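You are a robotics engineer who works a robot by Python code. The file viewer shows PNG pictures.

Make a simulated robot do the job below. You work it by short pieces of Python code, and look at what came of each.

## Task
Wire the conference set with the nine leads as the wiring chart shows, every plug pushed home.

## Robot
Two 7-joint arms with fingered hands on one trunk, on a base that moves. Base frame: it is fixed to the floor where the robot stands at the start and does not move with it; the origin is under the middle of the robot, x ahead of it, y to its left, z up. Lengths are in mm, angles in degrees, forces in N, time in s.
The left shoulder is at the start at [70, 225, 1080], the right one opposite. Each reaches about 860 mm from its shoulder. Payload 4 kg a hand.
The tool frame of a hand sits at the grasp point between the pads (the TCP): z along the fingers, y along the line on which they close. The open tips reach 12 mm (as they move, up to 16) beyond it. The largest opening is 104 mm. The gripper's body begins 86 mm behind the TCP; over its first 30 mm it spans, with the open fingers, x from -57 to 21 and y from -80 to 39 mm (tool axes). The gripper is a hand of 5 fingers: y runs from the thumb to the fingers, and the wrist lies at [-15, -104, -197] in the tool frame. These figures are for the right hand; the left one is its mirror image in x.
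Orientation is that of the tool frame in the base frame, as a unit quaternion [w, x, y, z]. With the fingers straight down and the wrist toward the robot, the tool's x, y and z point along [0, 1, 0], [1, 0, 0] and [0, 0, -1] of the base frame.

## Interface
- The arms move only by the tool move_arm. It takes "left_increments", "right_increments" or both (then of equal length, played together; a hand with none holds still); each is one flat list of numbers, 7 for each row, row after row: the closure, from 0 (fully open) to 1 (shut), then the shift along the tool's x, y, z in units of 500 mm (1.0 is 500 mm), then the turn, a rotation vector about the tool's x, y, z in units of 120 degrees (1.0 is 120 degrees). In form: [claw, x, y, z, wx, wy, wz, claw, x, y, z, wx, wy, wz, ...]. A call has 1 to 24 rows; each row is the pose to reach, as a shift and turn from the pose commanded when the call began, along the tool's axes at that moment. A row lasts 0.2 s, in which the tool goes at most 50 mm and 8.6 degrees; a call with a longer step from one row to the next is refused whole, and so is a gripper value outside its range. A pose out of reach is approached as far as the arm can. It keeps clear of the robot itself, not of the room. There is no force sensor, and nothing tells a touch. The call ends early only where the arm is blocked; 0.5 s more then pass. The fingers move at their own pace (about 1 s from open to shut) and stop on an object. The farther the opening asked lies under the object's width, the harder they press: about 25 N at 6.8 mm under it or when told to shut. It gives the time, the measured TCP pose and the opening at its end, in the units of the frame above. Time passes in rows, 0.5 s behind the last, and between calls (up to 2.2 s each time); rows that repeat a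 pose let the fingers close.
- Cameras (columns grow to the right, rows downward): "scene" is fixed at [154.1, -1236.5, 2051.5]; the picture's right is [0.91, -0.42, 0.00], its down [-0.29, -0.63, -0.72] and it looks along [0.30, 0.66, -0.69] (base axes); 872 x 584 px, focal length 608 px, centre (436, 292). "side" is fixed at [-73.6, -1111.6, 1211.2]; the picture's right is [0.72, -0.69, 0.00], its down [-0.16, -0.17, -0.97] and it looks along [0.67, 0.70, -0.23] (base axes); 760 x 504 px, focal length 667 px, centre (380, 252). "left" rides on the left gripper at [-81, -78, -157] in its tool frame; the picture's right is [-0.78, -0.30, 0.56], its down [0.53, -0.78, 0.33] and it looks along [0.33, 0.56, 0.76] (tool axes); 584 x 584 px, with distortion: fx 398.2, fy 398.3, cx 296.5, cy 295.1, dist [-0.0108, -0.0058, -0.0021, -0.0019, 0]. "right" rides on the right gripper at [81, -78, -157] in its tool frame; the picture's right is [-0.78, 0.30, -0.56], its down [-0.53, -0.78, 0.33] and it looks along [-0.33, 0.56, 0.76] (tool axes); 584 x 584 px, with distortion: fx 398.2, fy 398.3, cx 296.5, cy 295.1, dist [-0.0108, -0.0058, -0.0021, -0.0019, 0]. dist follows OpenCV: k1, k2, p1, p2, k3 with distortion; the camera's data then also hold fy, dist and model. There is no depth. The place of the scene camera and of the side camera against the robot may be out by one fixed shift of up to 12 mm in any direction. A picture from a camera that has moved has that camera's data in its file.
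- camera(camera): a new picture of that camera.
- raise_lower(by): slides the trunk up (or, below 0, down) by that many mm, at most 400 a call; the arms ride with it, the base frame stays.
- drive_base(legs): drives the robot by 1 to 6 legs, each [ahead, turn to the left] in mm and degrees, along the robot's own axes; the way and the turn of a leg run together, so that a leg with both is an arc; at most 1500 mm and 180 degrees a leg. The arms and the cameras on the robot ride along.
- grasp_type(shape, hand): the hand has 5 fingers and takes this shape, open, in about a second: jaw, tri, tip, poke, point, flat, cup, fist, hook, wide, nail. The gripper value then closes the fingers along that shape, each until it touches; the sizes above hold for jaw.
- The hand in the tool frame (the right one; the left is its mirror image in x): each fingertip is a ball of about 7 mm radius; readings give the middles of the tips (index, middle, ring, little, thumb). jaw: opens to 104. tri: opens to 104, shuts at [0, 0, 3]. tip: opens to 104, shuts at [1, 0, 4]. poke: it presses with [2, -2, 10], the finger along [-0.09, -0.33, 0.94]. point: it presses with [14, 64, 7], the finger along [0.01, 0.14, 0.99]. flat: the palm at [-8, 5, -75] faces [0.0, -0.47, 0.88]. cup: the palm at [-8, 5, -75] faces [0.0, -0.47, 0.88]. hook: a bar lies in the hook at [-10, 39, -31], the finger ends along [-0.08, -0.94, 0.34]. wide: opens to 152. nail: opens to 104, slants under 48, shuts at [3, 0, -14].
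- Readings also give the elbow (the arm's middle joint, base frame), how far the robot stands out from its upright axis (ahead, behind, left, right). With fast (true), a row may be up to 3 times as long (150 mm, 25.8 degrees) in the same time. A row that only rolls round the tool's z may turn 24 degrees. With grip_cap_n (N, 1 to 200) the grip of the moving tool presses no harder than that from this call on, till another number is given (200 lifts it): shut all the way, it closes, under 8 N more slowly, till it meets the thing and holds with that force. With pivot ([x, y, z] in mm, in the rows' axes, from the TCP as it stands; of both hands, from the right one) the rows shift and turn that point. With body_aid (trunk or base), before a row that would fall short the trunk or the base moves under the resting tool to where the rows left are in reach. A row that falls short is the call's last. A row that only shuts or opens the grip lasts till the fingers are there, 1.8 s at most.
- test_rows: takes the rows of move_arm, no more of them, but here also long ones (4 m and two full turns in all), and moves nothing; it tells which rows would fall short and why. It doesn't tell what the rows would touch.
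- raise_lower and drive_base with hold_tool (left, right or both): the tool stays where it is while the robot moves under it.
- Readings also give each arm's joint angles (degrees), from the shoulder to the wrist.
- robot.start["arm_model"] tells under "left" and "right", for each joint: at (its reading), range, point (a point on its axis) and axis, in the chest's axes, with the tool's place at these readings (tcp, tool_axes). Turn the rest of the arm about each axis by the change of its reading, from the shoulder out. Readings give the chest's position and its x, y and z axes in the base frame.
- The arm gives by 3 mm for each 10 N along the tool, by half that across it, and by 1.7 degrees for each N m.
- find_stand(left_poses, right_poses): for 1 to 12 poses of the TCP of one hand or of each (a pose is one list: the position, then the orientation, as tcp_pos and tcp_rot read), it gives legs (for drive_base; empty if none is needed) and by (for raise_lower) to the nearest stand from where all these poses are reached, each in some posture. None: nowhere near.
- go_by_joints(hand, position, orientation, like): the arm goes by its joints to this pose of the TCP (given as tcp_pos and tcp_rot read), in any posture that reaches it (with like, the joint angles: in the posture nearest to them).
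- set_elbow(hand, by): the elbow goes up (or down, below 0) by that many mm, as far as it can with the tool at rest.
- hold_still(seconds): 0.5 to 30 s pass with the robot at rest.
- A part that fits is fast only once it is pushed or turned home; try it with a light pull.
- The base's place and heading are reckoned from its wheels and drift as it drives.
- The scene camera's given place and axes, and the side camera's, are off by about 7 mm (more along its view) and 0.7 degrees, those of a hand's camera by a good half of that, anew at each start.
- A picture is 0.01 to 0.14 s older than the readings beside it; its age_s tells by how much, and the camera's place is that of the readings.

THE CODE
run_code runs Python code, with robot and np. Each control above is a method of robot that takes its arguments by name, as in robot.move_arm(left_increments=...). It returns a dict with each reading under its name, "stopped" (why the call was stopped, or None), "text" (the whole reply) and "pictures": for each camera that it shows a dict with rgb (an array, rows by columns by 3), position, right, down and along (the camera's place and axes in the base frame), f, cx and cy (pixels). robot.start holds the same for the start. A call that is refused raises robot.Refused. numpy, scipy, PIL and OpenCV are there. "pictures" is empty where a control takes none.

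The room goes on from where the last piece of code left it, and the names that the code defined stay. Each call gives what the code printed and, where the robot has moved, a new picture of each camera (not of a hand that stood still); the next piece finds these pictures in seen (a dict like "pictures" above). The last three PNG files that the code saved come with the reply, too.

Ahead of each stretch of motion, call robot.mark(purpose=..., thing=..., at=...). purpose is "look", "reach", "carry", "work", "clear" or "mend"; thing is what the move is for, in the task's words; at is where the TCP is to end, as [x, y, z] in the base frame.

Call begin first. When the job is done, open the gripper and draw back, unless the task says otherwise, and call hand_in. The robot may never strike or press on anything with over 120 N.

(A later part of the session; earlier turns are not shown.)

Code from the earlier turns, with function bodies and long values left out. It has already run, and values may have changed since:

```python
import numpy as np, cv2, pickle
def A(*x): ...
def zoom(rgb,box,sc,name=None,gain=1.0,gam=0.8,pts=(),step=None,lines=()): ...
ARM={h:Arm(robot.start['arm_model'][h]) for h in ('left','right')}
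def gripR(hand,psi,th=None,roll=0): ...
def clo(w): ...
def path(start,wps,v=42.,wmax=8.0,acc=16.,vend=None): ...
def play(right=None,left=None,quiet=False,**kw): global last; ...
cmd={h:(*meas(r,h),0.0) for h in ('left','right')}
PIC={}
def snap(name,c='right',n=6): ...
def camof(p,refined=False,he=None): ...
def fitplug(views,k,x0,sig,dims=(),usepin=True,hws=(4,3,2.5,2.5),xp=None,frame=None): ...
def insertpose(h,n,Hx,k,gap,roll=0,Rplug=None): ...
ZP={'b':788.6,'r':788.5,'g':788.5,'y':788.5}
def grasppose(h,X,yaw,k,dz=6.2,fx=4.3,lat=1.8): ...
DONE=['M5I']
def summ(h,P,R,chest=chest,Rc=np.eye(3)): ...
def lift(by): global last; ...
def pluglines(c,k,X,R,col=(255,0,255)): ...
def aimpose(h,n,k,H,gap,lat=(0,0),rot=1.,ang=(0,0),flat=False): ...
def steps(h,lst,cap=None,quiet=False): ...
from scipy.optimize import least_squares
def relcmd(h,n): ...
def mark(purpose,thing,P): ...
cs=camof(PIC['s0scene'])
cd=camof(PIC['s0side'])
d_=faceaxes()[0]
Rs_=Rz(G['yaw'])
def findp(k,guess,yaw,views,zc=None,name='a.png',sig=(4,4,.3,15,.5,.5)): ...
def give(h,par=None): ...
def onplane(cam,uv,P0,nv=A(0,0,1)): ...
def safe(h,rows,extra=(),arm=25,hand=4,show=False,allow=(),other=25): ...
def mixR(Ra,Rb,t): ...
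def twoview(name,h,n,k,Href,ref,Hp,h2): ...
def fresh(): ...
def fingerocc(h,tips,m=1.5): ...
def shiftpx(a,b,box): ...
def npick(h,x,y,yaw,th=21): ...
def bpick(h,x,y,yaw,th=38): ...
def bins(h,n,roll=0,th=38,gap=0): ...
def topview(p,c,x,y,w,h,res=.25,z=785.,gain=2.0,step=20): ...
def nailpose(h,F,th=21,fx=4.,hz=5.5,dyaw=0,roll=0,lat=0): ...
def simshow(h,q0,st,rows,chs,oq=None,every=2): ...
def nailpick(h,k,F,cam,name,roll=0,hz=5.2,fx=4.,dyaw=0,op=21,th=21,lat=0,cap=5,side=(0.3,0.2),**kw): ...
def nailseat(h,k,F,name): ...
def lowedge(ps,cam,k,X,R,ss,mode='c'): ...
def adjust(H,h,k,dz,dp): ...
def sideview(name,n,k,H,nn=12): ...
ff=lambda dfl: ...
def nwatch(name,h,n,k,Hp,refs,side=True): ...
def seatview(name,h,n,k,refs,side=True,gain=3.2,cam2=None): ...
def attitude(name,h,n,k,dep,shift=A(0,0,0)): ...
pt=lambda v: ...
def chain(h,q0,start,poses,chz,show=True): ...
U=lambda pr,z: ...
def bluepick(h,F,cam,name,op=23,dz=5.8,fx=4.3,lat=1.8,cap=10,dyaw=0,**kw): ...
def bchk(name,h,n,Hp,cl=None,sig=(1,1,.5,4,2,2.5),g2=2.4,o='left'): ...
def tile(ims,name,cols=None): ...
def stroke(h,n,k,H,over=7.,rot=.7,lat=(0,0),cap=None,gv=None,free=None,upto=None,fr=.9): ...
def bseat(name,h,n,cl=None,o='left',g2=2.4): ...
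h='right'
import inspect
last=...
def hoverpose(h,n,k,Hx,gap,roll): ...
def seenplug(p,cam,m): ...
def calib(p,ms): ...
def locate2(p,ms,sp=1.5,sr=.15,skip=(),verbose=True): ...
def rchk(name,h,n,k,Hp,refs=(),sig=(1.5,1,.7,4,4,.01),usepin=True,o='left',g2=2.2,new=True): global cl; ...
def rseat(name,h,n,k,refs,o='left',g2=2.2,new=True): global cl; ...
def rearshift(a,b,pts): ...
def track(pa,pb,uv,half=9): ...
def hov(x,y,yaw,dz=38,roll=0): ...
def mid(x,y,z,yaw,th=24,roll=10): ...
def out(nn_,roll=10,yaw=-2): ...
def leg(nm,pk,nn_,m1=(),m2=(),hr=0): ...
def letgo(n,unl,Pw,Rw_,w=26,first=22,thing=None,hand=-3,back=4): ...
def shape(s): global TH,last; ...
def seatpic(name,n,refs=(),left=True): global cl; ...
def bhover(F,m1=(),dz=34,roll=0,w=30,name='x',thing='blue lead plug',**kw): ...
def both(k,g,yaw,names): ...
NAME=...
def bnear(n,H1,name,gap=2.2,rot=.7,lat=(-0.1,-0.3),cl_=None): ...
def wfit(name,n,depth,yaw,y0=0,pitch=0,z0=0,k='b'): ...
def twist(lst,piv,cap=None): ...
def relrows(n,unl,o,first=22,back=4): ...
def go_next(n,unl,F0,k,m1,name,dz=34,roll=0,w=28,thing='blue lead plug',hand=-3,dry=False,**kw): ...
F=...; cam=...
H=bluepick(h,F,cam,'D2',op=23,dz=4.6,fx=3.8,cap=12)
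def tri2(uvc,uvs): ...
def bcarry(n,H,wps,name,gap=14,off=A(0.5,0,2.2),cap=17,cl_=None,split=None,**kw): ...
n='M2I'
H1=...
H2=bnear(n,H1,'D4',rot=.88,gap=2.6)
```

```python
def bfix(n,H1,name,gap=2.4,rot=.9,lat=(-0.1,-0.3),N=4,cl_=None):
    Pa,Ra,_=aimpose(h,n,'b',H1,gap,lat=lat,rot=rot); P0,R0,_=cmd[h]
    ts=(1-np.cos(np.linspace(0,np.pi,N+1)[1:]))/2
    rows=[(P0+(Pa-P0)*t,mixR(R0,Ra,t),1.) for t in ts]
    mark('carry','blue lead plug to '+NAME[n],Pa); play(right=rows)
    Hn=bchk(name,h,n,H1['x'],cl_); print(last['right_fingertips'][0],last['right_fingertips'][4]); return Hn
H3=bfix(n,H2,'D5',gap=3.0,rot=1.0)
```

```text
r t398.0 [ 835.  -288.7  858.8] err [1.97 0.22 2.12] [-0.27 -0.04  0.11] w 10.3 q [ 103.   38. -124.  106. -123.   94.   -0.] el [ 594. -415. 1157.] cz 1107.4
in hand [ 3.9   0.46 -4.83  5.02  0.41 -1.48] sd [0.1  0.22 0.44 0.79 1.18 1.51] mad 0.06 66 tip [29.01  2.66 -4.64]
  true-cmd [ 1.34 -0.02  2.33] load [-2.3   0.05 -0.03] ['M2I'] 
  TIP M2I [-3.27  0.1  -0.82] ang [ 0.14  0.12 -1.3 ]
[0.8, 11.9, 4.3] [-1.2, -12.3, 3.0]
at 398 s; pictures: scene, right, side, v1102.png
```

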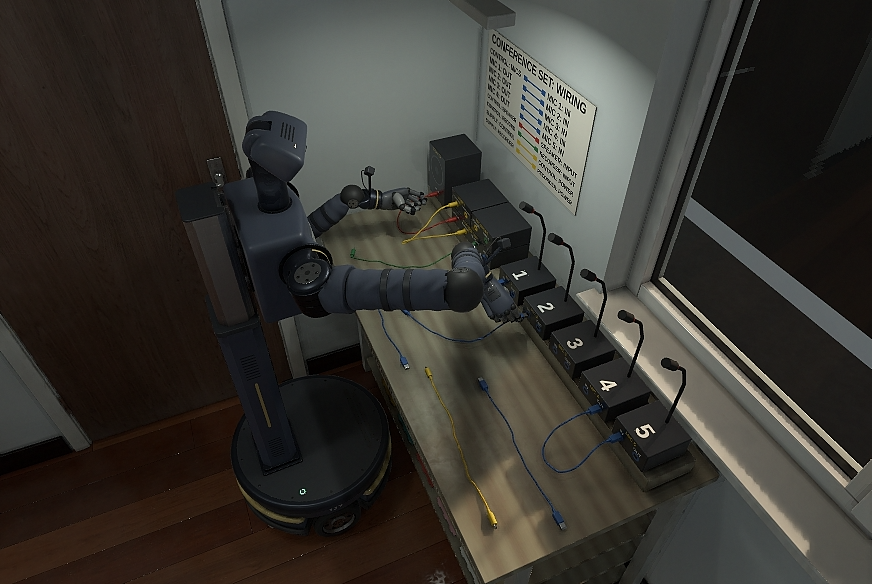

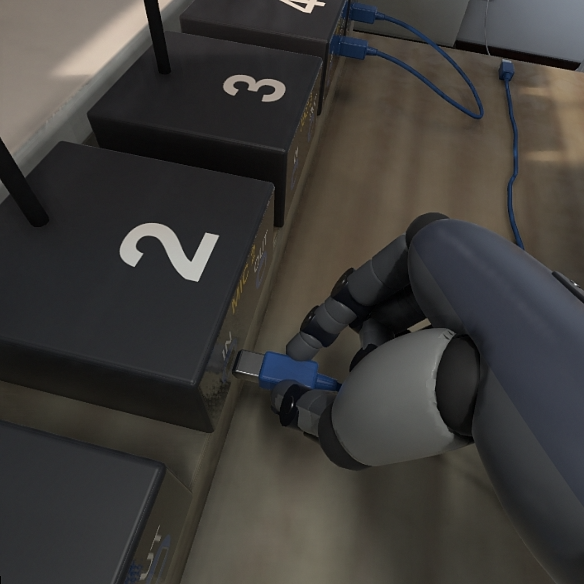

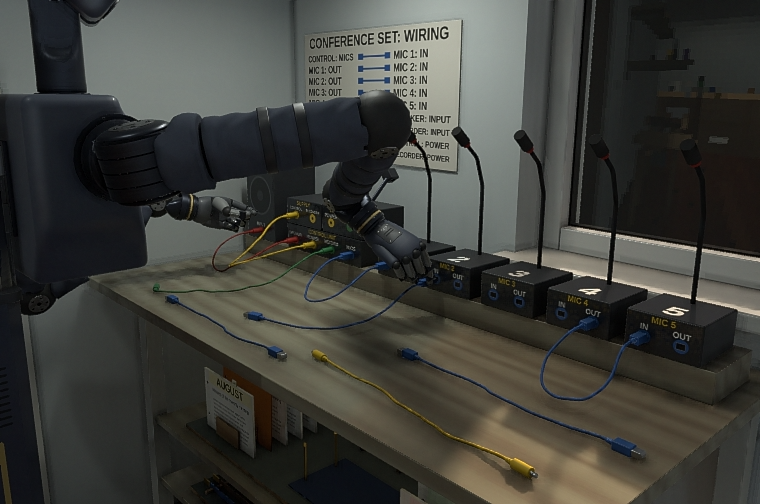

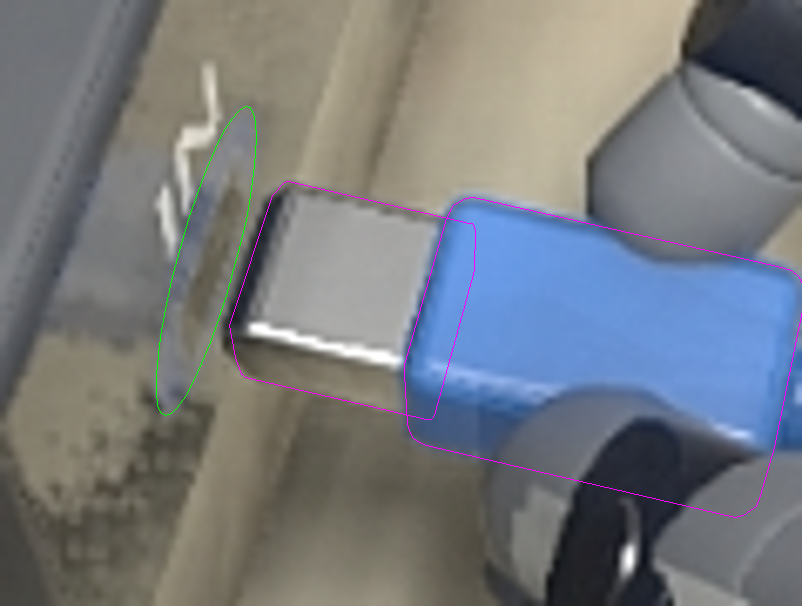

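```python
mark('work','blue lead plug into '+NAME[n],cmd[h][0]+d_*15.8)
U0=relcmd(h,n)+A(12.5-H3['rel'][0][0],0,0.3)
r=steps(h,[(2.6,-0.1,0.3),(5.4,-0.1,0.3),(8.3,0.1,0.2)])
H4=bchk('D6',h,n,H3['x']); print(last['right_fingertips'][0],last['right_fingertips'][4],give(h)[:2])
```

```text
r t399.1 [ 841.1 -289.1  859.9] err [-0.23 -0.04  3.02] [-0.3  -0.04  0.22] w 10.4 q [ 103.   37. -123.  105. -123.   94.   -1.] el [ 592. -412. 1160.] cz 1108.3
in hand [ 3.68  0.39 -4.86  5.35  1.15 -1.49] sd [0.11 0.23 0.45 0.81 1.19 1.65] mad 0.06 61 tip [28.76  2.74 -4.35]
  true-cmd [-0.94  0.35  3.94] load [-3.45 -4.54 -0.03] [] 
  TIP M2I [2.51 0.74 1.26] ang [ 0.61  0.8  -1.22]
[0.8, 11.9, 4.3] [0.0, -12.1, 3.3] (array([-1.  , -0.07, -0.19]), np.float64(0.24138438444167168))
at 399 s; pictures: scene, right, side, v1103.png
```

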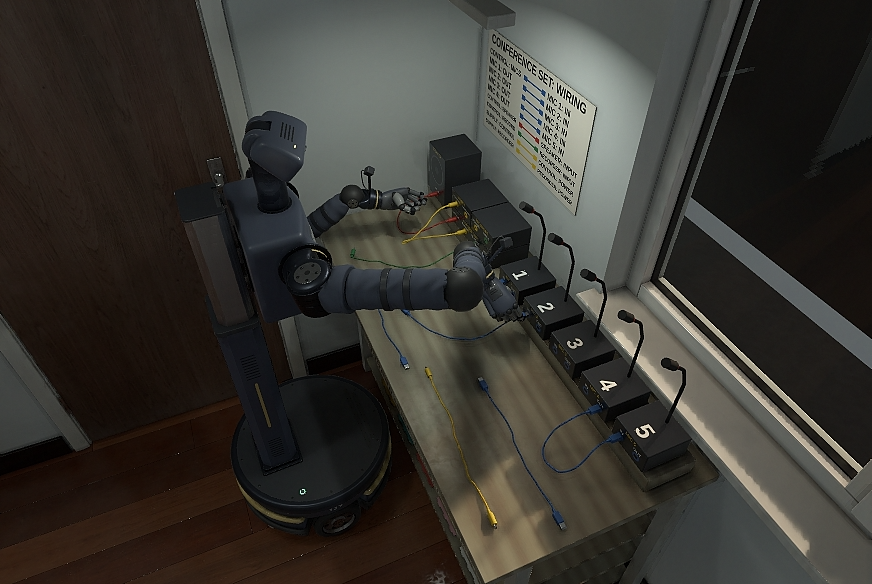

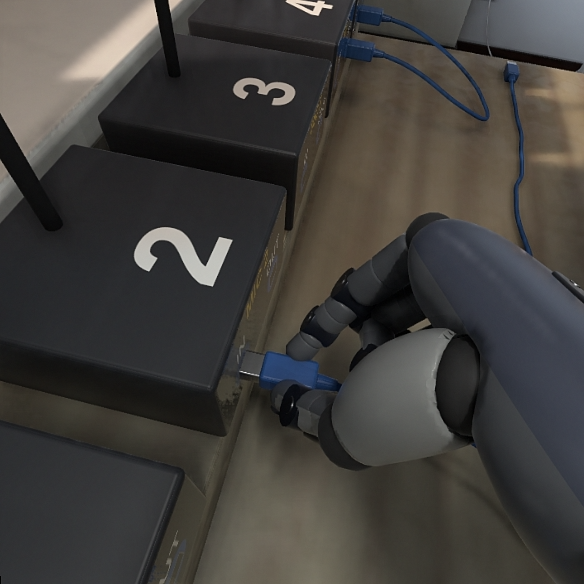

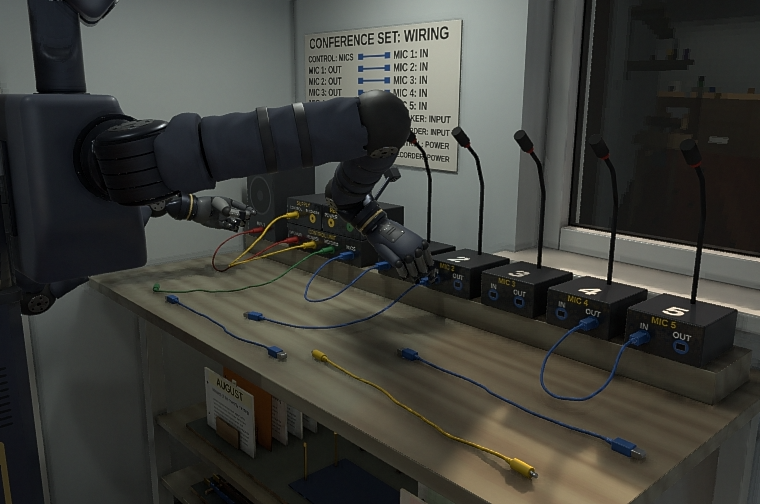

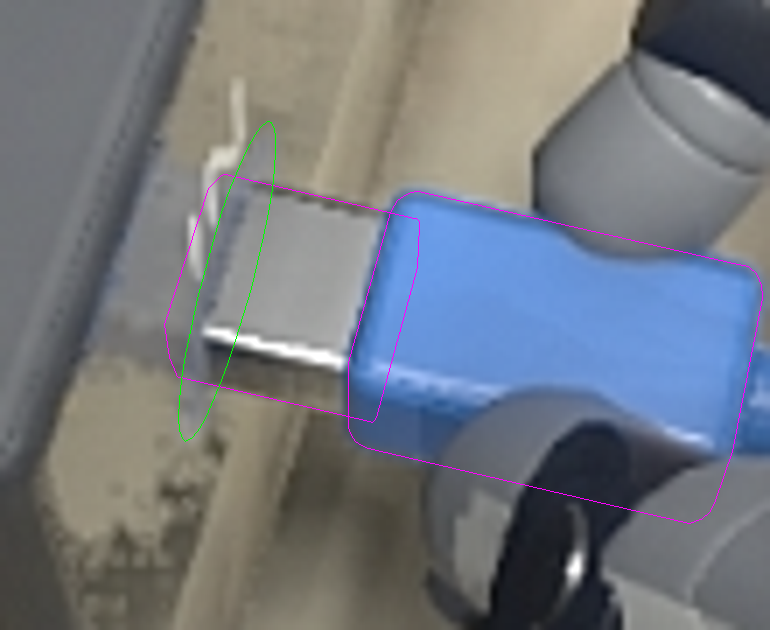

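```python
r=twist([(1.5,0.7,-0.3,-1.5),(4.5,1.1,-0.4,-2.5),(8,1.2,-0.6,-2.5),(11,1.3,-0.8,-2.5),(13.5,1.4,-1.2,-2.5),(15.3,1.4,-1.5,-2.5)],cmd[h][0]+d_*2,cap=23)
cam,Pt,Rt=bseat('D7',h,n); print(last['right_fingertips'][0],last['right_fingertips'][4],'U0',U0)
```

```text
r t400.4 [ 853.  -289.2  861. ] err [-3.67 -1.2   5.62] [-0.33  0.27 -0.04] w 10.7 q [ 102.   35. -122.  100. -121.   94.   -2.] el [ 603. -399. 1160.] cz 1108.3
  true-cmd [-6.    1.5   5.49] cmd [-10.11   1.51   0.34] load [ -4.02 -14.28  -1.75] pinch [-14.68   2.42   2.81] [] [ 102.   35. -122.  100. -121.   94.   -2.]
[0.8, 11.9, 4.3] [-1.4, -11.1, 2.4] U0 [-17.94  -0.08   1.94]
at 400 s; pictures: scene, right, side, v1104.png
```

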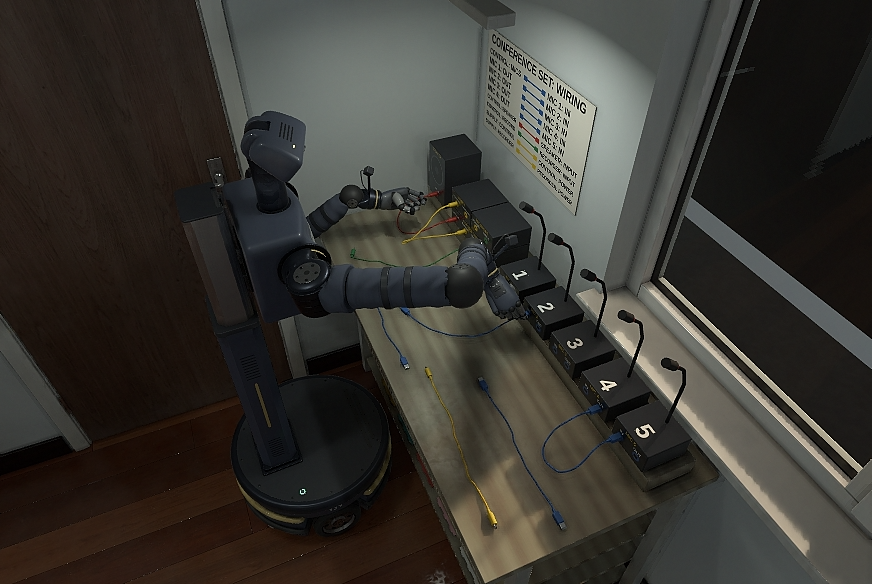

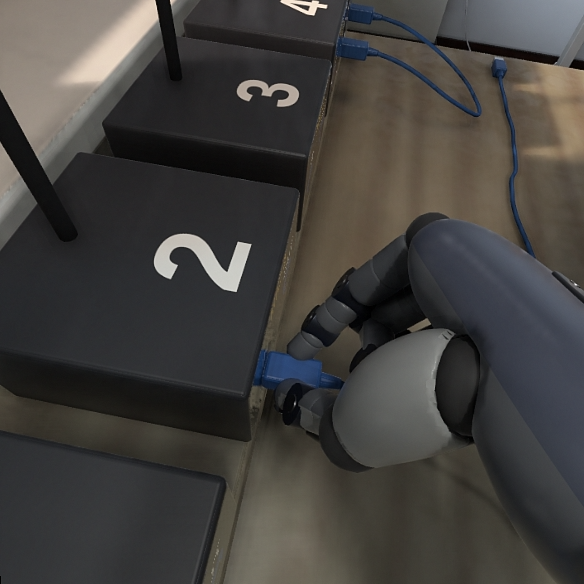

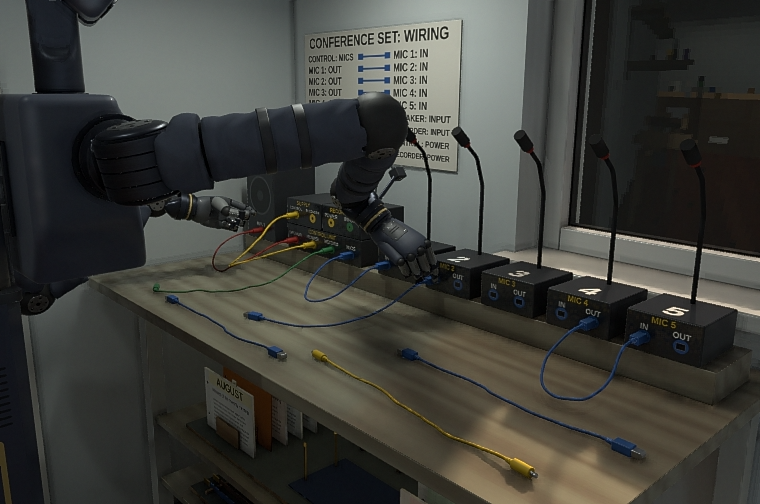

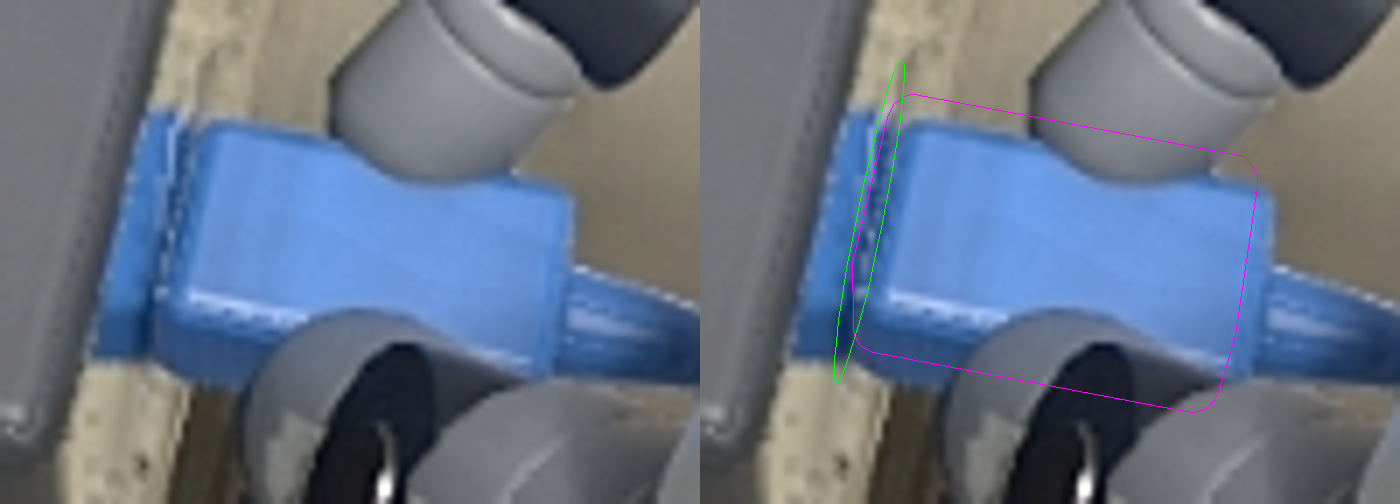

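```python
ims=[]
for k_ in ('C10','C11','D7'):
    p_=PIC[k_]; ims.append(zoom(p_['rgb'],(246,342,286,394),12,None,1.0,gam=1.0,step=10))
tile(ims,fresh())
for k_,n_ in (('C10','M1I'),('C11','M1I'),('D7','M2I')):
    p_=PIC[k_]; cam_=camof(p_,True); occ=fingerocc(h,np.array(p_['r'][h+'_fingertips']))
    Fx=wfit(k_,n_,12.2,0,1.5)
```

```text
(array([11.2 ,  1.18,  0.15]), array([0.32, 0.17, 0.4 ])) centre [-14.     1.04   0.08] mad 0.08
(array([12.38,  1.16,  0.15]), array([0.07, 0.26, 0.33])) centre [-12.82   1.13   0.03] mad 0.05
(array([11.28,  1.6 ,  0.17]), array([-0.77,  0.26,  0.3 ])) centre [-13.91   1.94   0.06] mad 0.05
at 400 s; pictures: v1105.png
```

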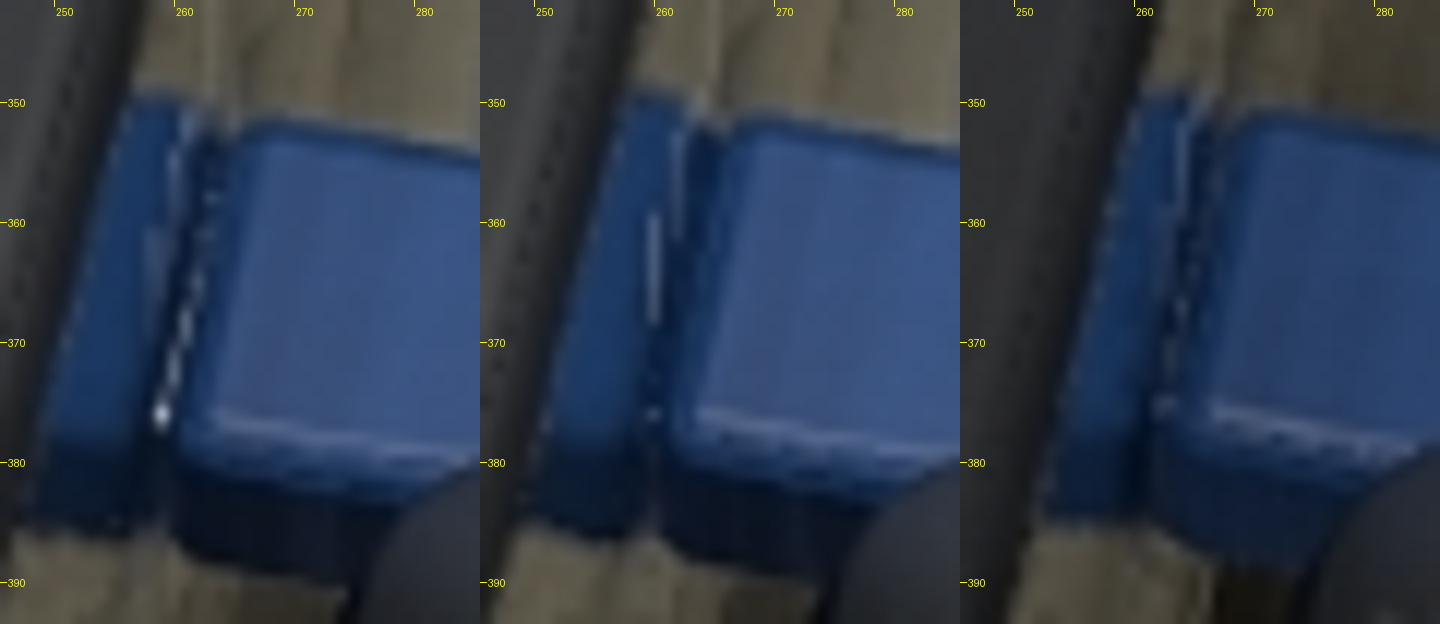

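```python
r=steps(h,[(1.3,-0.3,-0.3),(2.6,-0.4,-0.6)],cap=25)
cam,Pt,Rt=bseat('D8',h,n); print(last['right_fingertips'][0],last['right_fingertips'][4])
def shoulder(names): tile([zoom(PIC[k_]['rgb'],(246,342,290,394),12,None,1.5,gam=1.0,step=10) for k_ in names],fresh())
shoulder(['C11','D7','D8'])
```

```text
r t401.0 [ 853.1 -288.1  860.4] err [-6.16  0.38  5.62] [-0.22  0.27 -0.01] w 10.6 q [ 102.   35. -122.  100. -121.   94.   -2.] el [ 605. -400. 1158.] cz 1108.2
  true-cmd [-6.85  0.91  5.55] cmd [-7.51  1.11 -0.26] load [ -4.59 -18.29  -0.61] pinch [-13.07   1.5    2.49] [] [ 102.   35. -122.  100. -121.   94.   -2.]
[0.8, 11.9, 4.3] [-1.4, -11.2, 1.9]
at 401 s; pictures: scene, side, v1106.png, v1107.png
```

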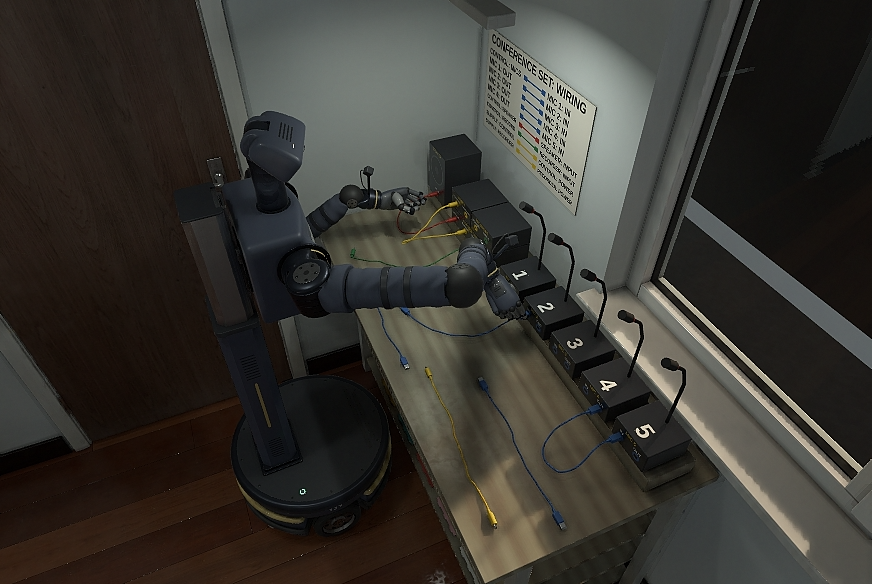

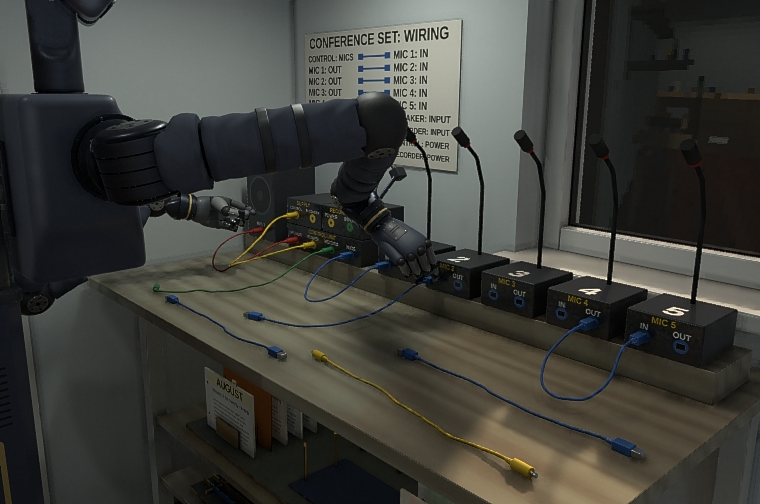

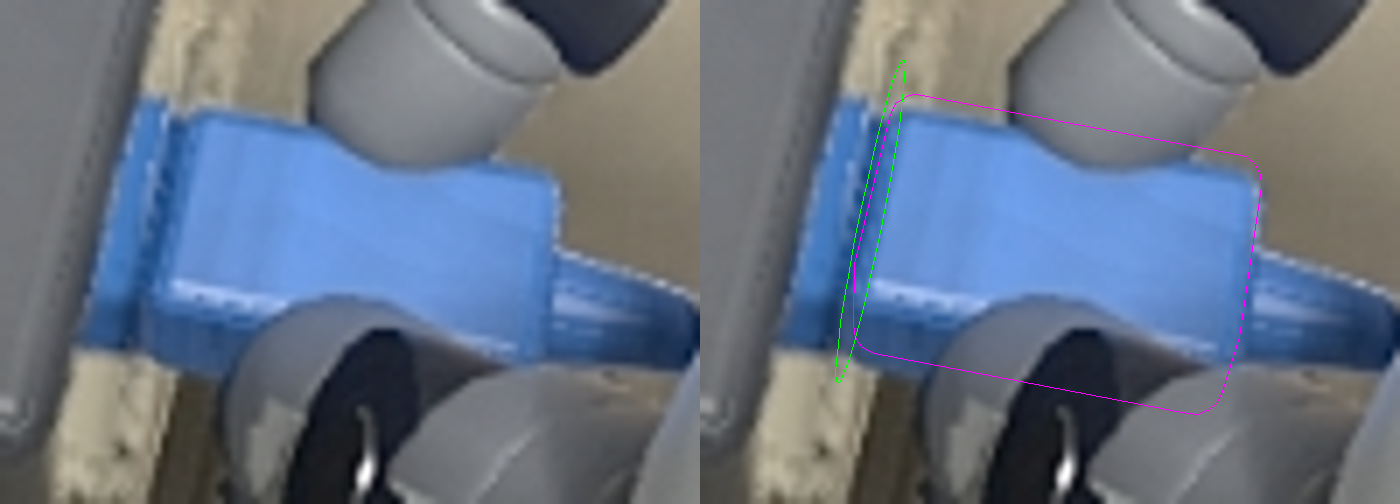

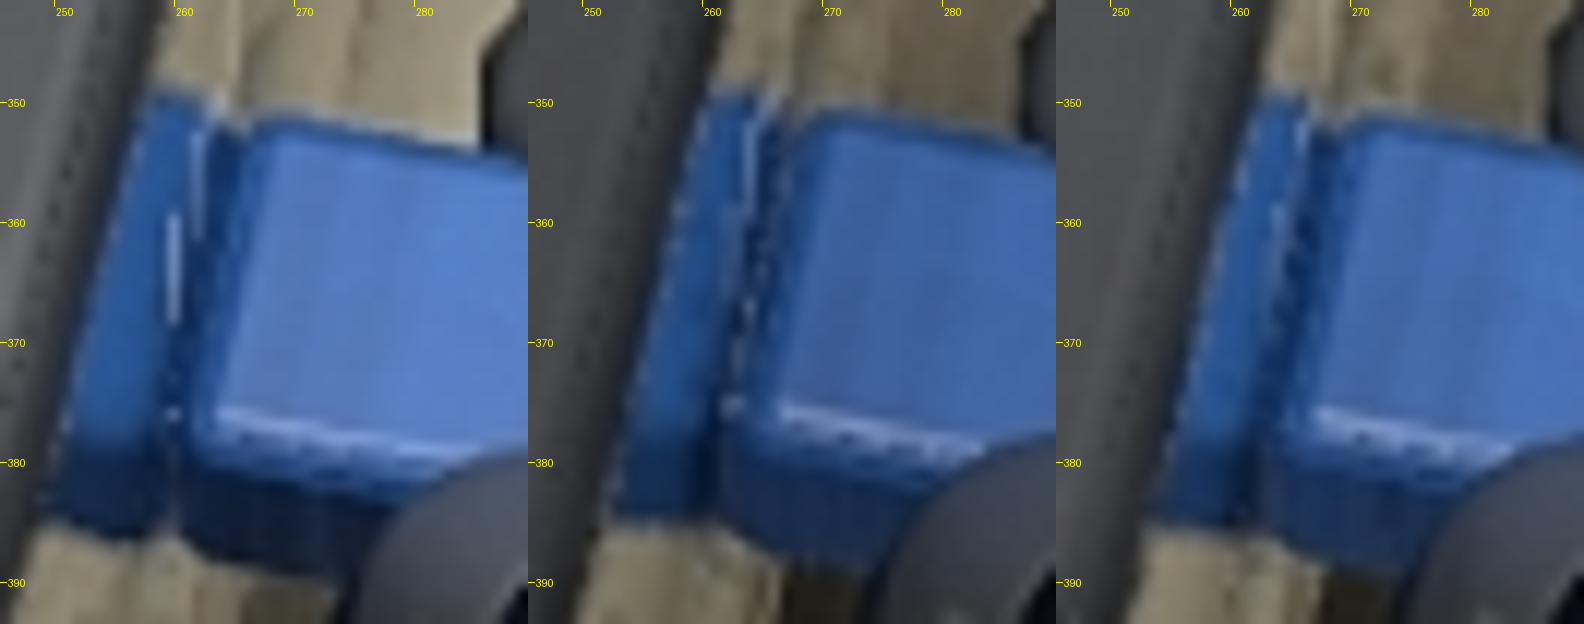

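```python
DONE.append('M2I')
ps=snap('D8s','side',10); pc=snap('D8c','scene',8)
def fixedfit(k,guess,yaws,ps,pc,use=('s','c'),name=None):
    best=None; views=[]
    if 's' in use: views.append((ps,cd,[]))
    if 'c' in use: views.append((pc,cs,[]))
    for yaw in yaws:
        try: Fx=fitplug(views,k,np.r_[guess[0],guess[1],ZP[k],yaw,0,0],(6,6,.3,15,.3,.3),usepin=False,hws=(2.5,2,1.6))
        except Exception as e: print(e); continue
        print('  ',np.round(Fx['x'][:4],1),'mad %.2f'%Fx['mad'])
        if best is None or Fx['mad']<best['mad']: best=Fx
    ims=[]
    for p_,c_,_ in views:
        u=c_.proj(best['X']); ims.append(zoom(p_['rgb'],(u[0]-30,u[1]-20,u[0]+30,u[1]+20),12,None,2.2,lines=pluglines(c_,k,best['X'],best['R'])))
    tile(ims,fresh()); return best
Fb=fixedfit('b',(593,-73),(105,120,135),ps,pc,use=('s',))
tile([zoom(ps['rgb'],(130,250,340,350),6,None,2.2,step=20),zoom(pc['rgb'],(330,230,470,340),6,None,2.2,step=20)],fresh())
```

```text
[594.4 -72.9 788.5 100.4] mad 0.11
   [594.5 -73.  788.5 106.3] mad 0.12
   [594.8 -73.3 788.5 120.9] mad 0.10
at 401 s; pictures: v1108.png, v1109.png
```

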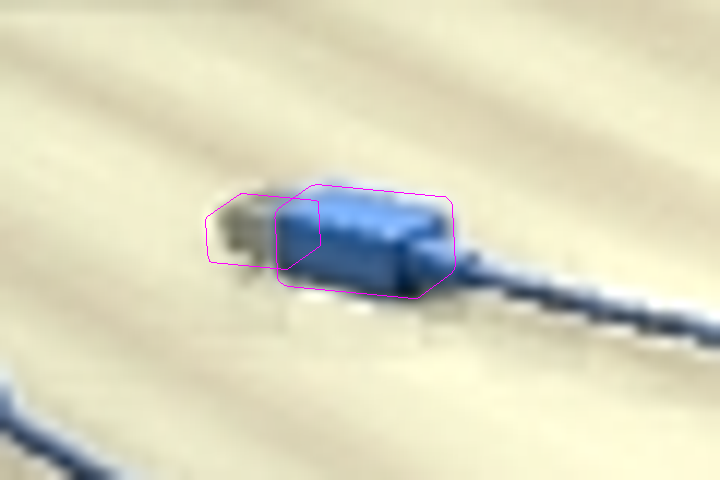

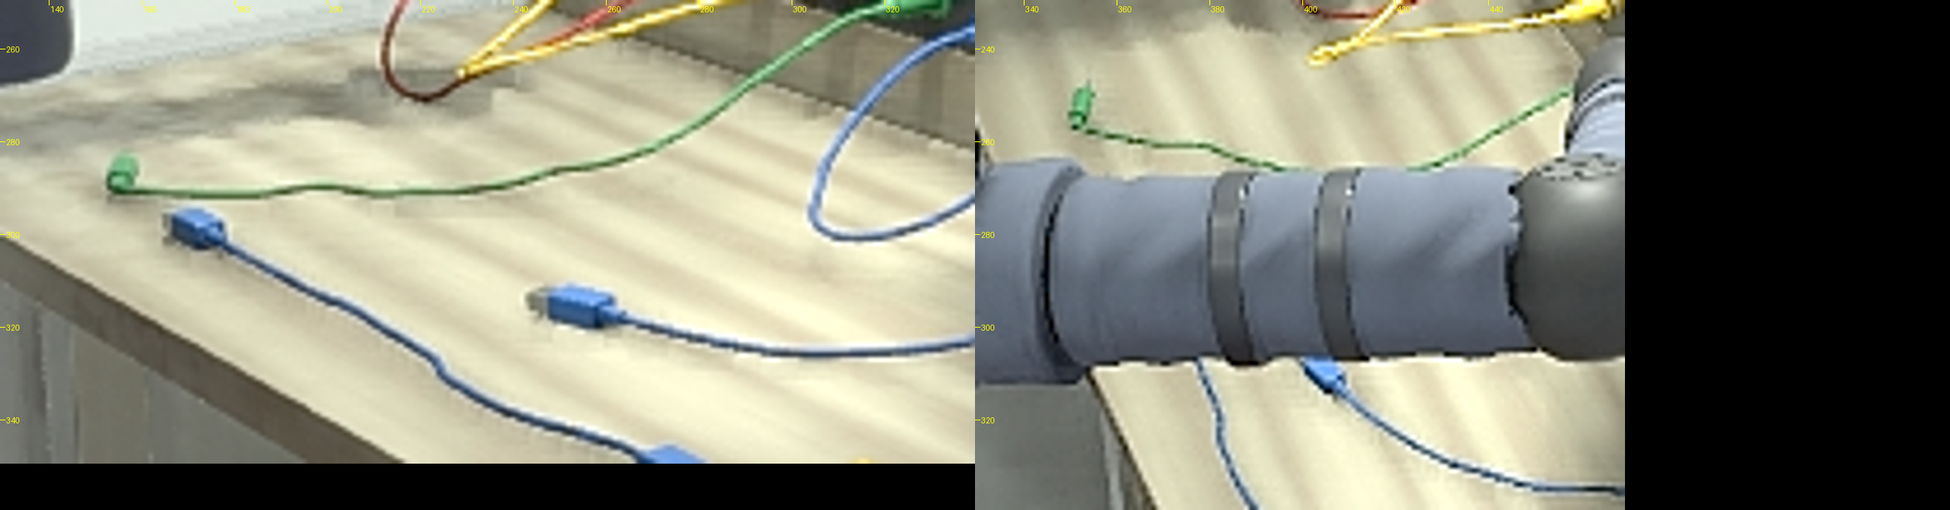

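```python
print(onplane(cs,A(407,314),A(600,-90,788)),onplane(cs,A(415,321),A(600,-90,785)),onplane(cd,A(262,318),A(600,-90,788)),onplane(cd,A(243,314),A(600,-90,788)))
q0=last['right_joint angles']
for cz in (1108,1150,1190):
    print('chest',cz,summ(h,*bpick(h,594,-73,110,32),A(258.6,1,cz)),'|| hover',summ(h,*hov(594,-73,110,34),A(258.6,1,cz)))
    seq=[('out',[out('M2I',5,5)])]+leg('B3a',(594,-73,110),'M1O',[mid(690,-190,890,55,30,0)],[mid(690,-150,880,55,30,0)])
    P,R,_=cmd[h]; a=ARM[h]; qq,e,_=a.ik(P-A(258.6,1,cz),R,np.array(q0,float),it=60)
    chain(h,qq,cmd[h],seq,cz)
```

```text
[593.02 -93.44 788.  ] [ 603.84 -125.81  785.  ] [597.54 -92.89 788.  ] [584.14 -48.24 788.  ]
chest 1108 pos 10..95 | neg -20..115 || hover 
out       [ 113.   50. -122.  120. -119.   91.  -15.] el [ 539. -466. 1186.] err 0 m 22/24 step 7 j2min 36 {'mics': 1, 'plinth': 18}
B3a hov   [ 101.   59. -134.  144. -164.   32.  -68.] el [ 508. -501. 1128.] err 37 m 0/0 step 10 j2min 51 {}
B3a       [  80.   62. -119.  140. -164.   34.  -78.] el [ 492. -508. 1069.] err 0 m 0/0 step 12 j2min 60 {}
M1O hov   [ 112.   21. -134.  108. -111.   87.   10.] el [ 625. -326. 1212.] err 33 m 0/13 step 14 j2min 21 {}
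M1O       [ 111.   20. -134.  101. -111.   85.    6.] el [ 628. -321. 1207.] err 0 m 13/13 step 3 j2min 20 {'mics': 8, 'plinth': 22}
M1O out   [ 120.   31. -129.  114. -102.   84.    2.] el [ 587. -380. 1242.] err 0 m 14/18 step 5 j2min 21 {'mics': 15}
chest 1150 pos -20..-15 20..90 | neg -20..120 || hover pos 15..95 | neg -20..115
out       [ 109.   49. -125.  119. -123.   88.  -11.] el [ 550. -461. 1213.] err 0 m 22/22 step 8 j2min 35 {'mics': 1, 'plinth': 18}
B3a hov   [  55.   65.  -93.  139. -153.   38.  -96.] el [ 457. -515. 1061.] err 16 m 0/5 step 41 j2min 49 {}
B3a       [  50.   63.  -94.  134. -160.   34.  -94.] el [ 455. -509. 1042.] err 0 m 4/4 step 4 j2min 63 {}
M1O hov   [  68.   33.  -86.  105. -149.  115.  -13.] el [ 597. -385. 1045.] err 12 m 0/0 step 10 j2min 33 {}
M1O       [  70.   31.  -86.   99. -149.  111.  -16.] el [ 604. -377. 1049.] err 0 m 1/4 step 3 j2min 31 {'mics': 8, 'plinth': 22}
M1O out   [  73.   39.  -80.  114. -133.  115.  -13.] el [ 585. -418. 1075.] err 0 m 0/0 step 7 j2min 32 {'mics': 15}
chest 1190 pos -20..-10 25..85 120..120 | neg -20..120 || hover pos -20..-15 20..90 | neg -20..120
out       [ 104.   47. -127.  117. -127.   85.   -8.] el [ 561. -454. 1236.] err 0 m 20/20 step 8 j2min 33 {'mics': 1, 'plinth': 18}
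B3a hov   [ -10.   35.  -21.  134. -138.   62. -151.] el [ 298. -405.  916.] err 34 m 0/10 step 66 j2min 23 {}
B3a       [ -13.   34.  -22.  128. -139.   56. -156.] el [ 286. -402.  915.] err 0 m 11/16 step 3 j2min 34 {}
M1O hov   [  95.   23. -128.  102. -124.   91.   11.] el [ 639. -337. 1205.] err 24 m 0/19 step 102 j2min 23 {}
M1O       [  95.   22. -128.   95. -124.   88.    7.] el [ 641. -330. 1203.] err 0 m 19/19 step 3 j2min 22 {'mics': 8, 'plinth': 22}
M1O out   [ 102.   33. -123.  112. -116.   88.    6.] el [ 610. -390. 1240.] err 0 m 20/24 step 6 j2min 23 {'mics': 15}
at 401 s; pictures: none, as the robot has not moved
```

```python
for cz in (1150,):
  for yh,yp in ((120,112),(125,118)):
    print('chest',cz,yh,summ(h,*bpick(h,594,-73,yp,32),A(258.6,1,cz)),'|| hover',summ(h,*hov(594,-73,yh,32),A(258.6,1,cz)))
    for m1 in ([mid(720,-190,900,55,30,0)],[mid(740,-170,900,60,30,-6)],[mid(760,-200,905,45,30,0),mid(680,-100,870,100,32,0)]):
        seq=[('out',[out('M2I',5,5)]),('hov',m1+[hov(594,-73,yh,32)]),('pick',[bpick(h,594,-73,yp,32)]),('M1O hov',[hov(600,-73,yp+3,18),mid(690,-110,880,85,30,0),mid(770,-180,885,30,27,8),bins(h,'M1O',0,32,16)])]
        P,R,_=cmd[h]; a=ARM[h]; qq,e,_=a.ik(P-A(258.6,1,cz),R,np.array(q0,float),it=60)
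        chain(h,qq,cmd[h],seq,cz); print()
```

```text
chest 1150 120 pos -20..-15 20..90 | neg -20..120 || hover pos -20..-15 25..110 | neg -20..120
out       [ 109.   49. -125.  119. -123.   88.  -11.] el [ 550. -461. 1213.] err 0 m 22/22 step 8 j2min 35 {'mics': 1, 'plinth': 18}
hov       [  90.   58. -130.  134. -159.   21.  -84.] el [ 514. -497. 1137.] err 0 m 0/5 step 16 j2min 49 {}
pick      [  62.   62. -106.  133. -163.   31.  -89.] el [ 475. -507. 1064.] err 0 m 1/1 step 16 j2min 59 {}
M1O hov   [  70.   33.  -89.  105. -147.  114.  -11.] el [ 600. -386. 1054.] err 0 m 1/1 step 7 j2min 33 {}

out       [ 109.   49. -125.  119. -123.   88.  -11.] el [ 550. -461. 1213.] err 0 m 22/22 step 8 j2min 35 {'mics': 1, 'plinth': 18}
hov       [  61.   65.  -97.  134. -136.   30. -116.] el [ 468. -513. 1071.] err 0 m 0/10 step 32 j2min 49 {}
pick      [  48.   63.  -91.  133. -156.   33. -100.] el [ 453. -510. 1040.] err 0 m 8/8 step 11 j2min 63 {}
M1O hov   [  69.   33.  -87.  105. -148.  115.  -13.] el [ 598. -386. 1047.] err 0 m 0/0 step 9 j2min 33 {}

out       [ 109.   49. -125.  119. -123.   88.  -11.] el [ 550. -461. 1213.] err 0 m 22/22 step 8 j2min 35 {'mics': 1, 'plinth': 18}
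hov       [  93.   57. -133.  134. -164.   20.  -79.] el [ 520. -493. 1146.] err 0 m 0/0 step 8 j2min 49 {}
pick      [  63.   62. -107.  133. -164.   31.  -87.] el [ 478. -507. 1067.] err 0 m 0/0 step 17 j2min 59 {}
M1O hov   [  72.   33.  -91.  105. -146.  113.  -10.] el [ 602. -386. 1059.] err 0 m 2/2 step 7 j2min 33 {}

chest 1150 125 pos -20..-10 30..100 | neg -20..120 || hover pos -10..-10 35..115 | neg -10..120
out       [ 109.   49. -125.  119. -123.   88.  -11.] el [ 550. -461. 1213.] err 0 m 22/22 step 8 j2min 35 {'mics': 1, 'plinth': 18}
hov       [  96.   55. -136.  132. -157.   15.  -86.] el [ 529. -486. 1158.] err 0 m 0/7 step 10 j2min 49 {}
pick      [  77.   59. -122.  131. -164.   23.  -85.] el [ 505. -499. 1099.] err 0 m 0/0 step 11 j2min 56 {}
M1O hov   [  81.   32. -102.  105. -137.  108.   -4.] el [ 614. -382. 1100.] err 0 m 4/7 step 7 j2min 32 {}

out       [ 109.   49. -125.  119. -123.   88.  -11.] el [ 550. -461. 1213.] err 0 m 22/22 step 8 j2min 35 {'mics': 1, 'plinth': 18}
hov       [  68.   63. -103.  132. -126.   26. -126.] el [ 480. -510. 1084.] err 0 m 0/12 step 38 j2min 49 {}
pick      [  55.   63.  -96.  131. -146.   28. -110.] el [ 465. -509. 1052.] err 0 m 12/13 step 11 j2min 63 {}
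M1O hov   [  69.   33.  -87.  105. -149.  115.  -13.] el [ 597. -385. 1046.] err 0 m 0/0 step 10 j2min 33 {}

out       [ 109.   49. -125.  119. -123.   88.  -11.] el [ 550. -461. 1213.] err 0 m 22/22 step 8 j2min 35 {'mics': 1, 'plinth': 18}
hov       [  98.   54. -139.  132. -164.   14.  -79.] el [ 534. -482. 1166.] err 0 m 0/0 step 7 j2min 49 {}
pick      [  77.   59. -122.  131. -164.   23.  -85.] el [ 505. -498. 1100.] err 0 m 0/0 step 11 j2min 55 {}
M1O hov   [  81.   32. -102.  105. -137.  108.   -3.] el [ 615. -382. 1101.] err 0 m 4/7 step 7 j2min 32 {}
at 401 s; pictures: none, as the robot has not moved
```

```python
r=letgo('M2I',(-14.8,0.6,2.6),A(800,-272,884),gripR(h,8,30,3),w=28,thing='plug in MIC 2 IN')
if r:
    mark('clear','plug in MIC 2 IN',cmd[h][0]+A(0,0,45)); lift(45)
    p,cam=seatpic('D9','M2I',['M1I'],left=False)
    Pg,Rg=bpick(h,594,-73,118,32); o=clo(30)
    rows=path((cmd[h][0],cmd[h][1],o),[(*mid(700,-150,895,70,31,0),o),(*hov(594,-76,123,32),o)],v=40)
    safe(h,rows,extra=[(Pg+A(0,0,15),Rg,o),(Pg,Rg,o)],allow=('table',))
```

```text
9 rows; err 0.0 margin 19 end 23 step 7 q [ 109.   46. -124.  119. -127.   89.   -9.] elbow [ 555. -451. 1176.] {('mics', 'hand'): -1, ('plinth', 'hand'): 14, ('gooseneck', 'hand'): 22} other None | every row is in reach 
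r t404.1 [ 801.6 -273.3  885.7] err [ 1.6 -1.3  1.7] [-0.3  -0.34  0.19] w 28.1 q [ 109.   46. -123.  120. -127.   90.  -10.] el [ 559. -453. 1176.] cz 1107.0
trunk None [258.6, -0.8, 1150.6] {'left': array([ 0.81,  1.46, -0.19]), 'right': array([1.4, 0.2, 2.3])}
  fix [ 0.87 -0.78  0.33 -0.03 -0.01  0.05] {'M1O': [-0.0, 0.0], 'M2O': [-0.0, -0.0], 'M3I': [0.0, -0.0], 'M3O': [0.0, 0.1], 'M4I': [0.1, 0.0]}
17 rows; err 0.0 margin 1 end 3 step 14 q [  95.   56. -135.  133. -160.   17.  -83.] elbow [ 524. -492. 1154.] {('table', 'hand'): 2} other None | every row is in reach
at 405 s; pictures: scene, right, left, side, v1110.png
```

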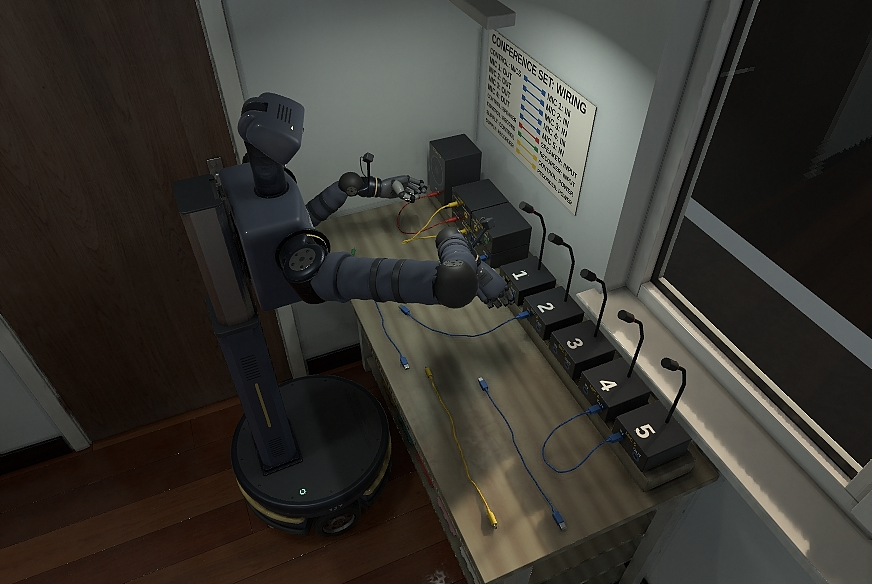

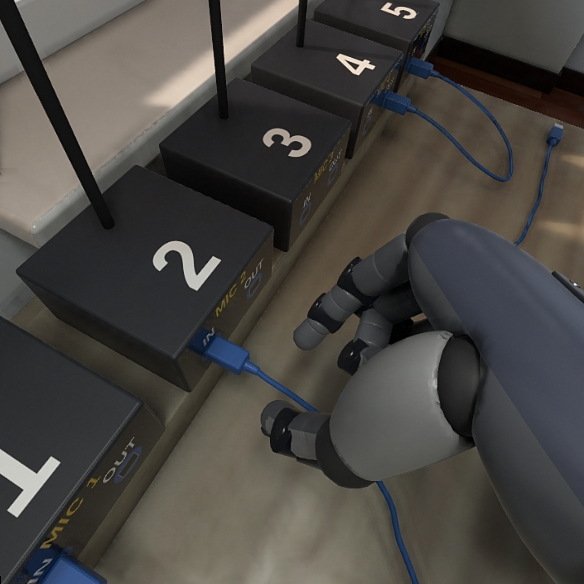

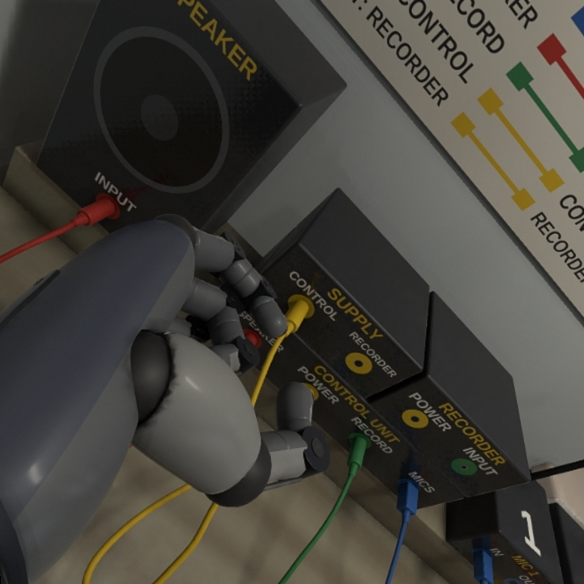

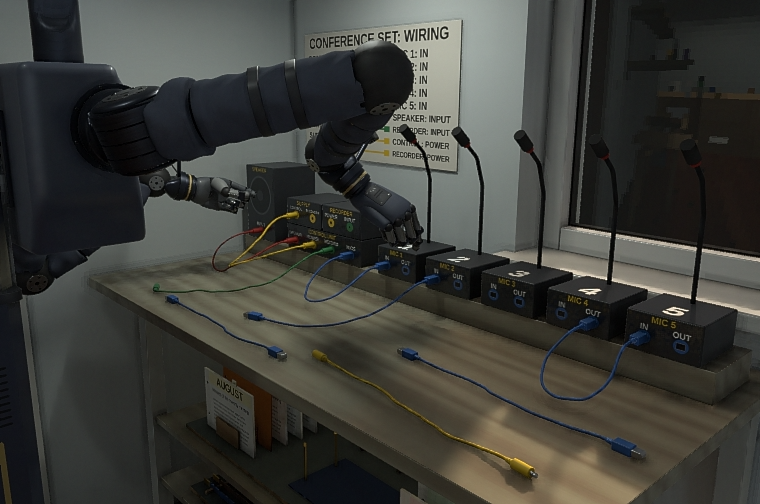

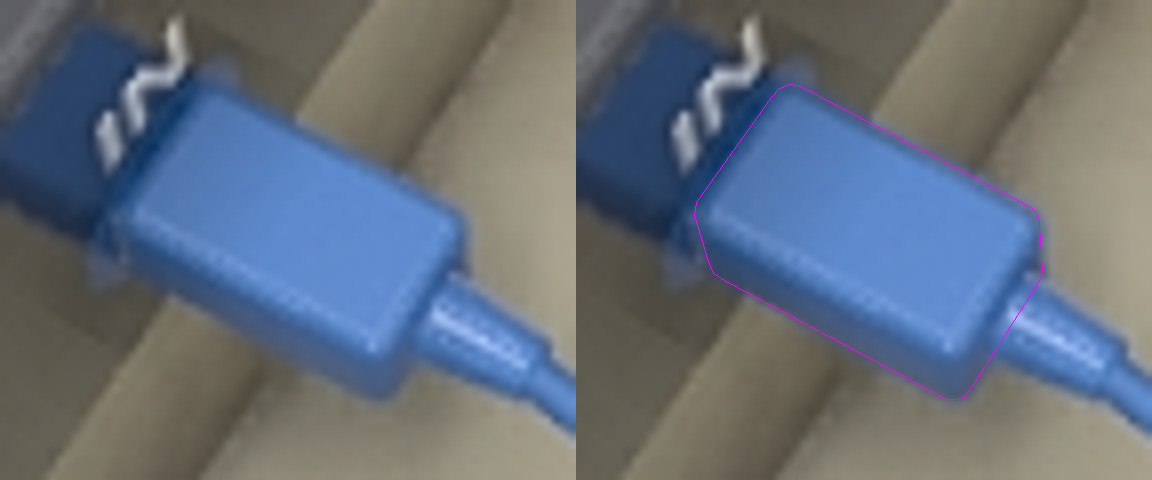

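```python
mark('reach','blue lead plug',rows[-1][0]); r=play(right=rows)
p=snap('E1',h,5); cam=locate2(p,[]); occ=fingerocc(h,np.array(last[h+'_fingertips']))
F=findp('b',A(594,-73),110,[(p,cam,occ)],name=fresh())
```

```text
r t409.0 [597.6 -80.2 829. ] err [ 1.26 -0.59  2.3 ] [-0.25 -0.22  0.29] w 29.4 q [  83.   61. -120.  132. -139.   21. -108.] el [ 498. -506. 1124.] cz 1153.0
plug [593.67 -74.13 788.5  104.41  -0.02  -0.01] sd [0.13 0.13 0.3  0.91 0.5  0.5 ] mad 0.02
  along -0.5 -> [593.68 -74.21 788.49 104.4   -0.03  -0.01] mad 0.01
at 409 s; pictures: scene, right, side, v1111.png
```

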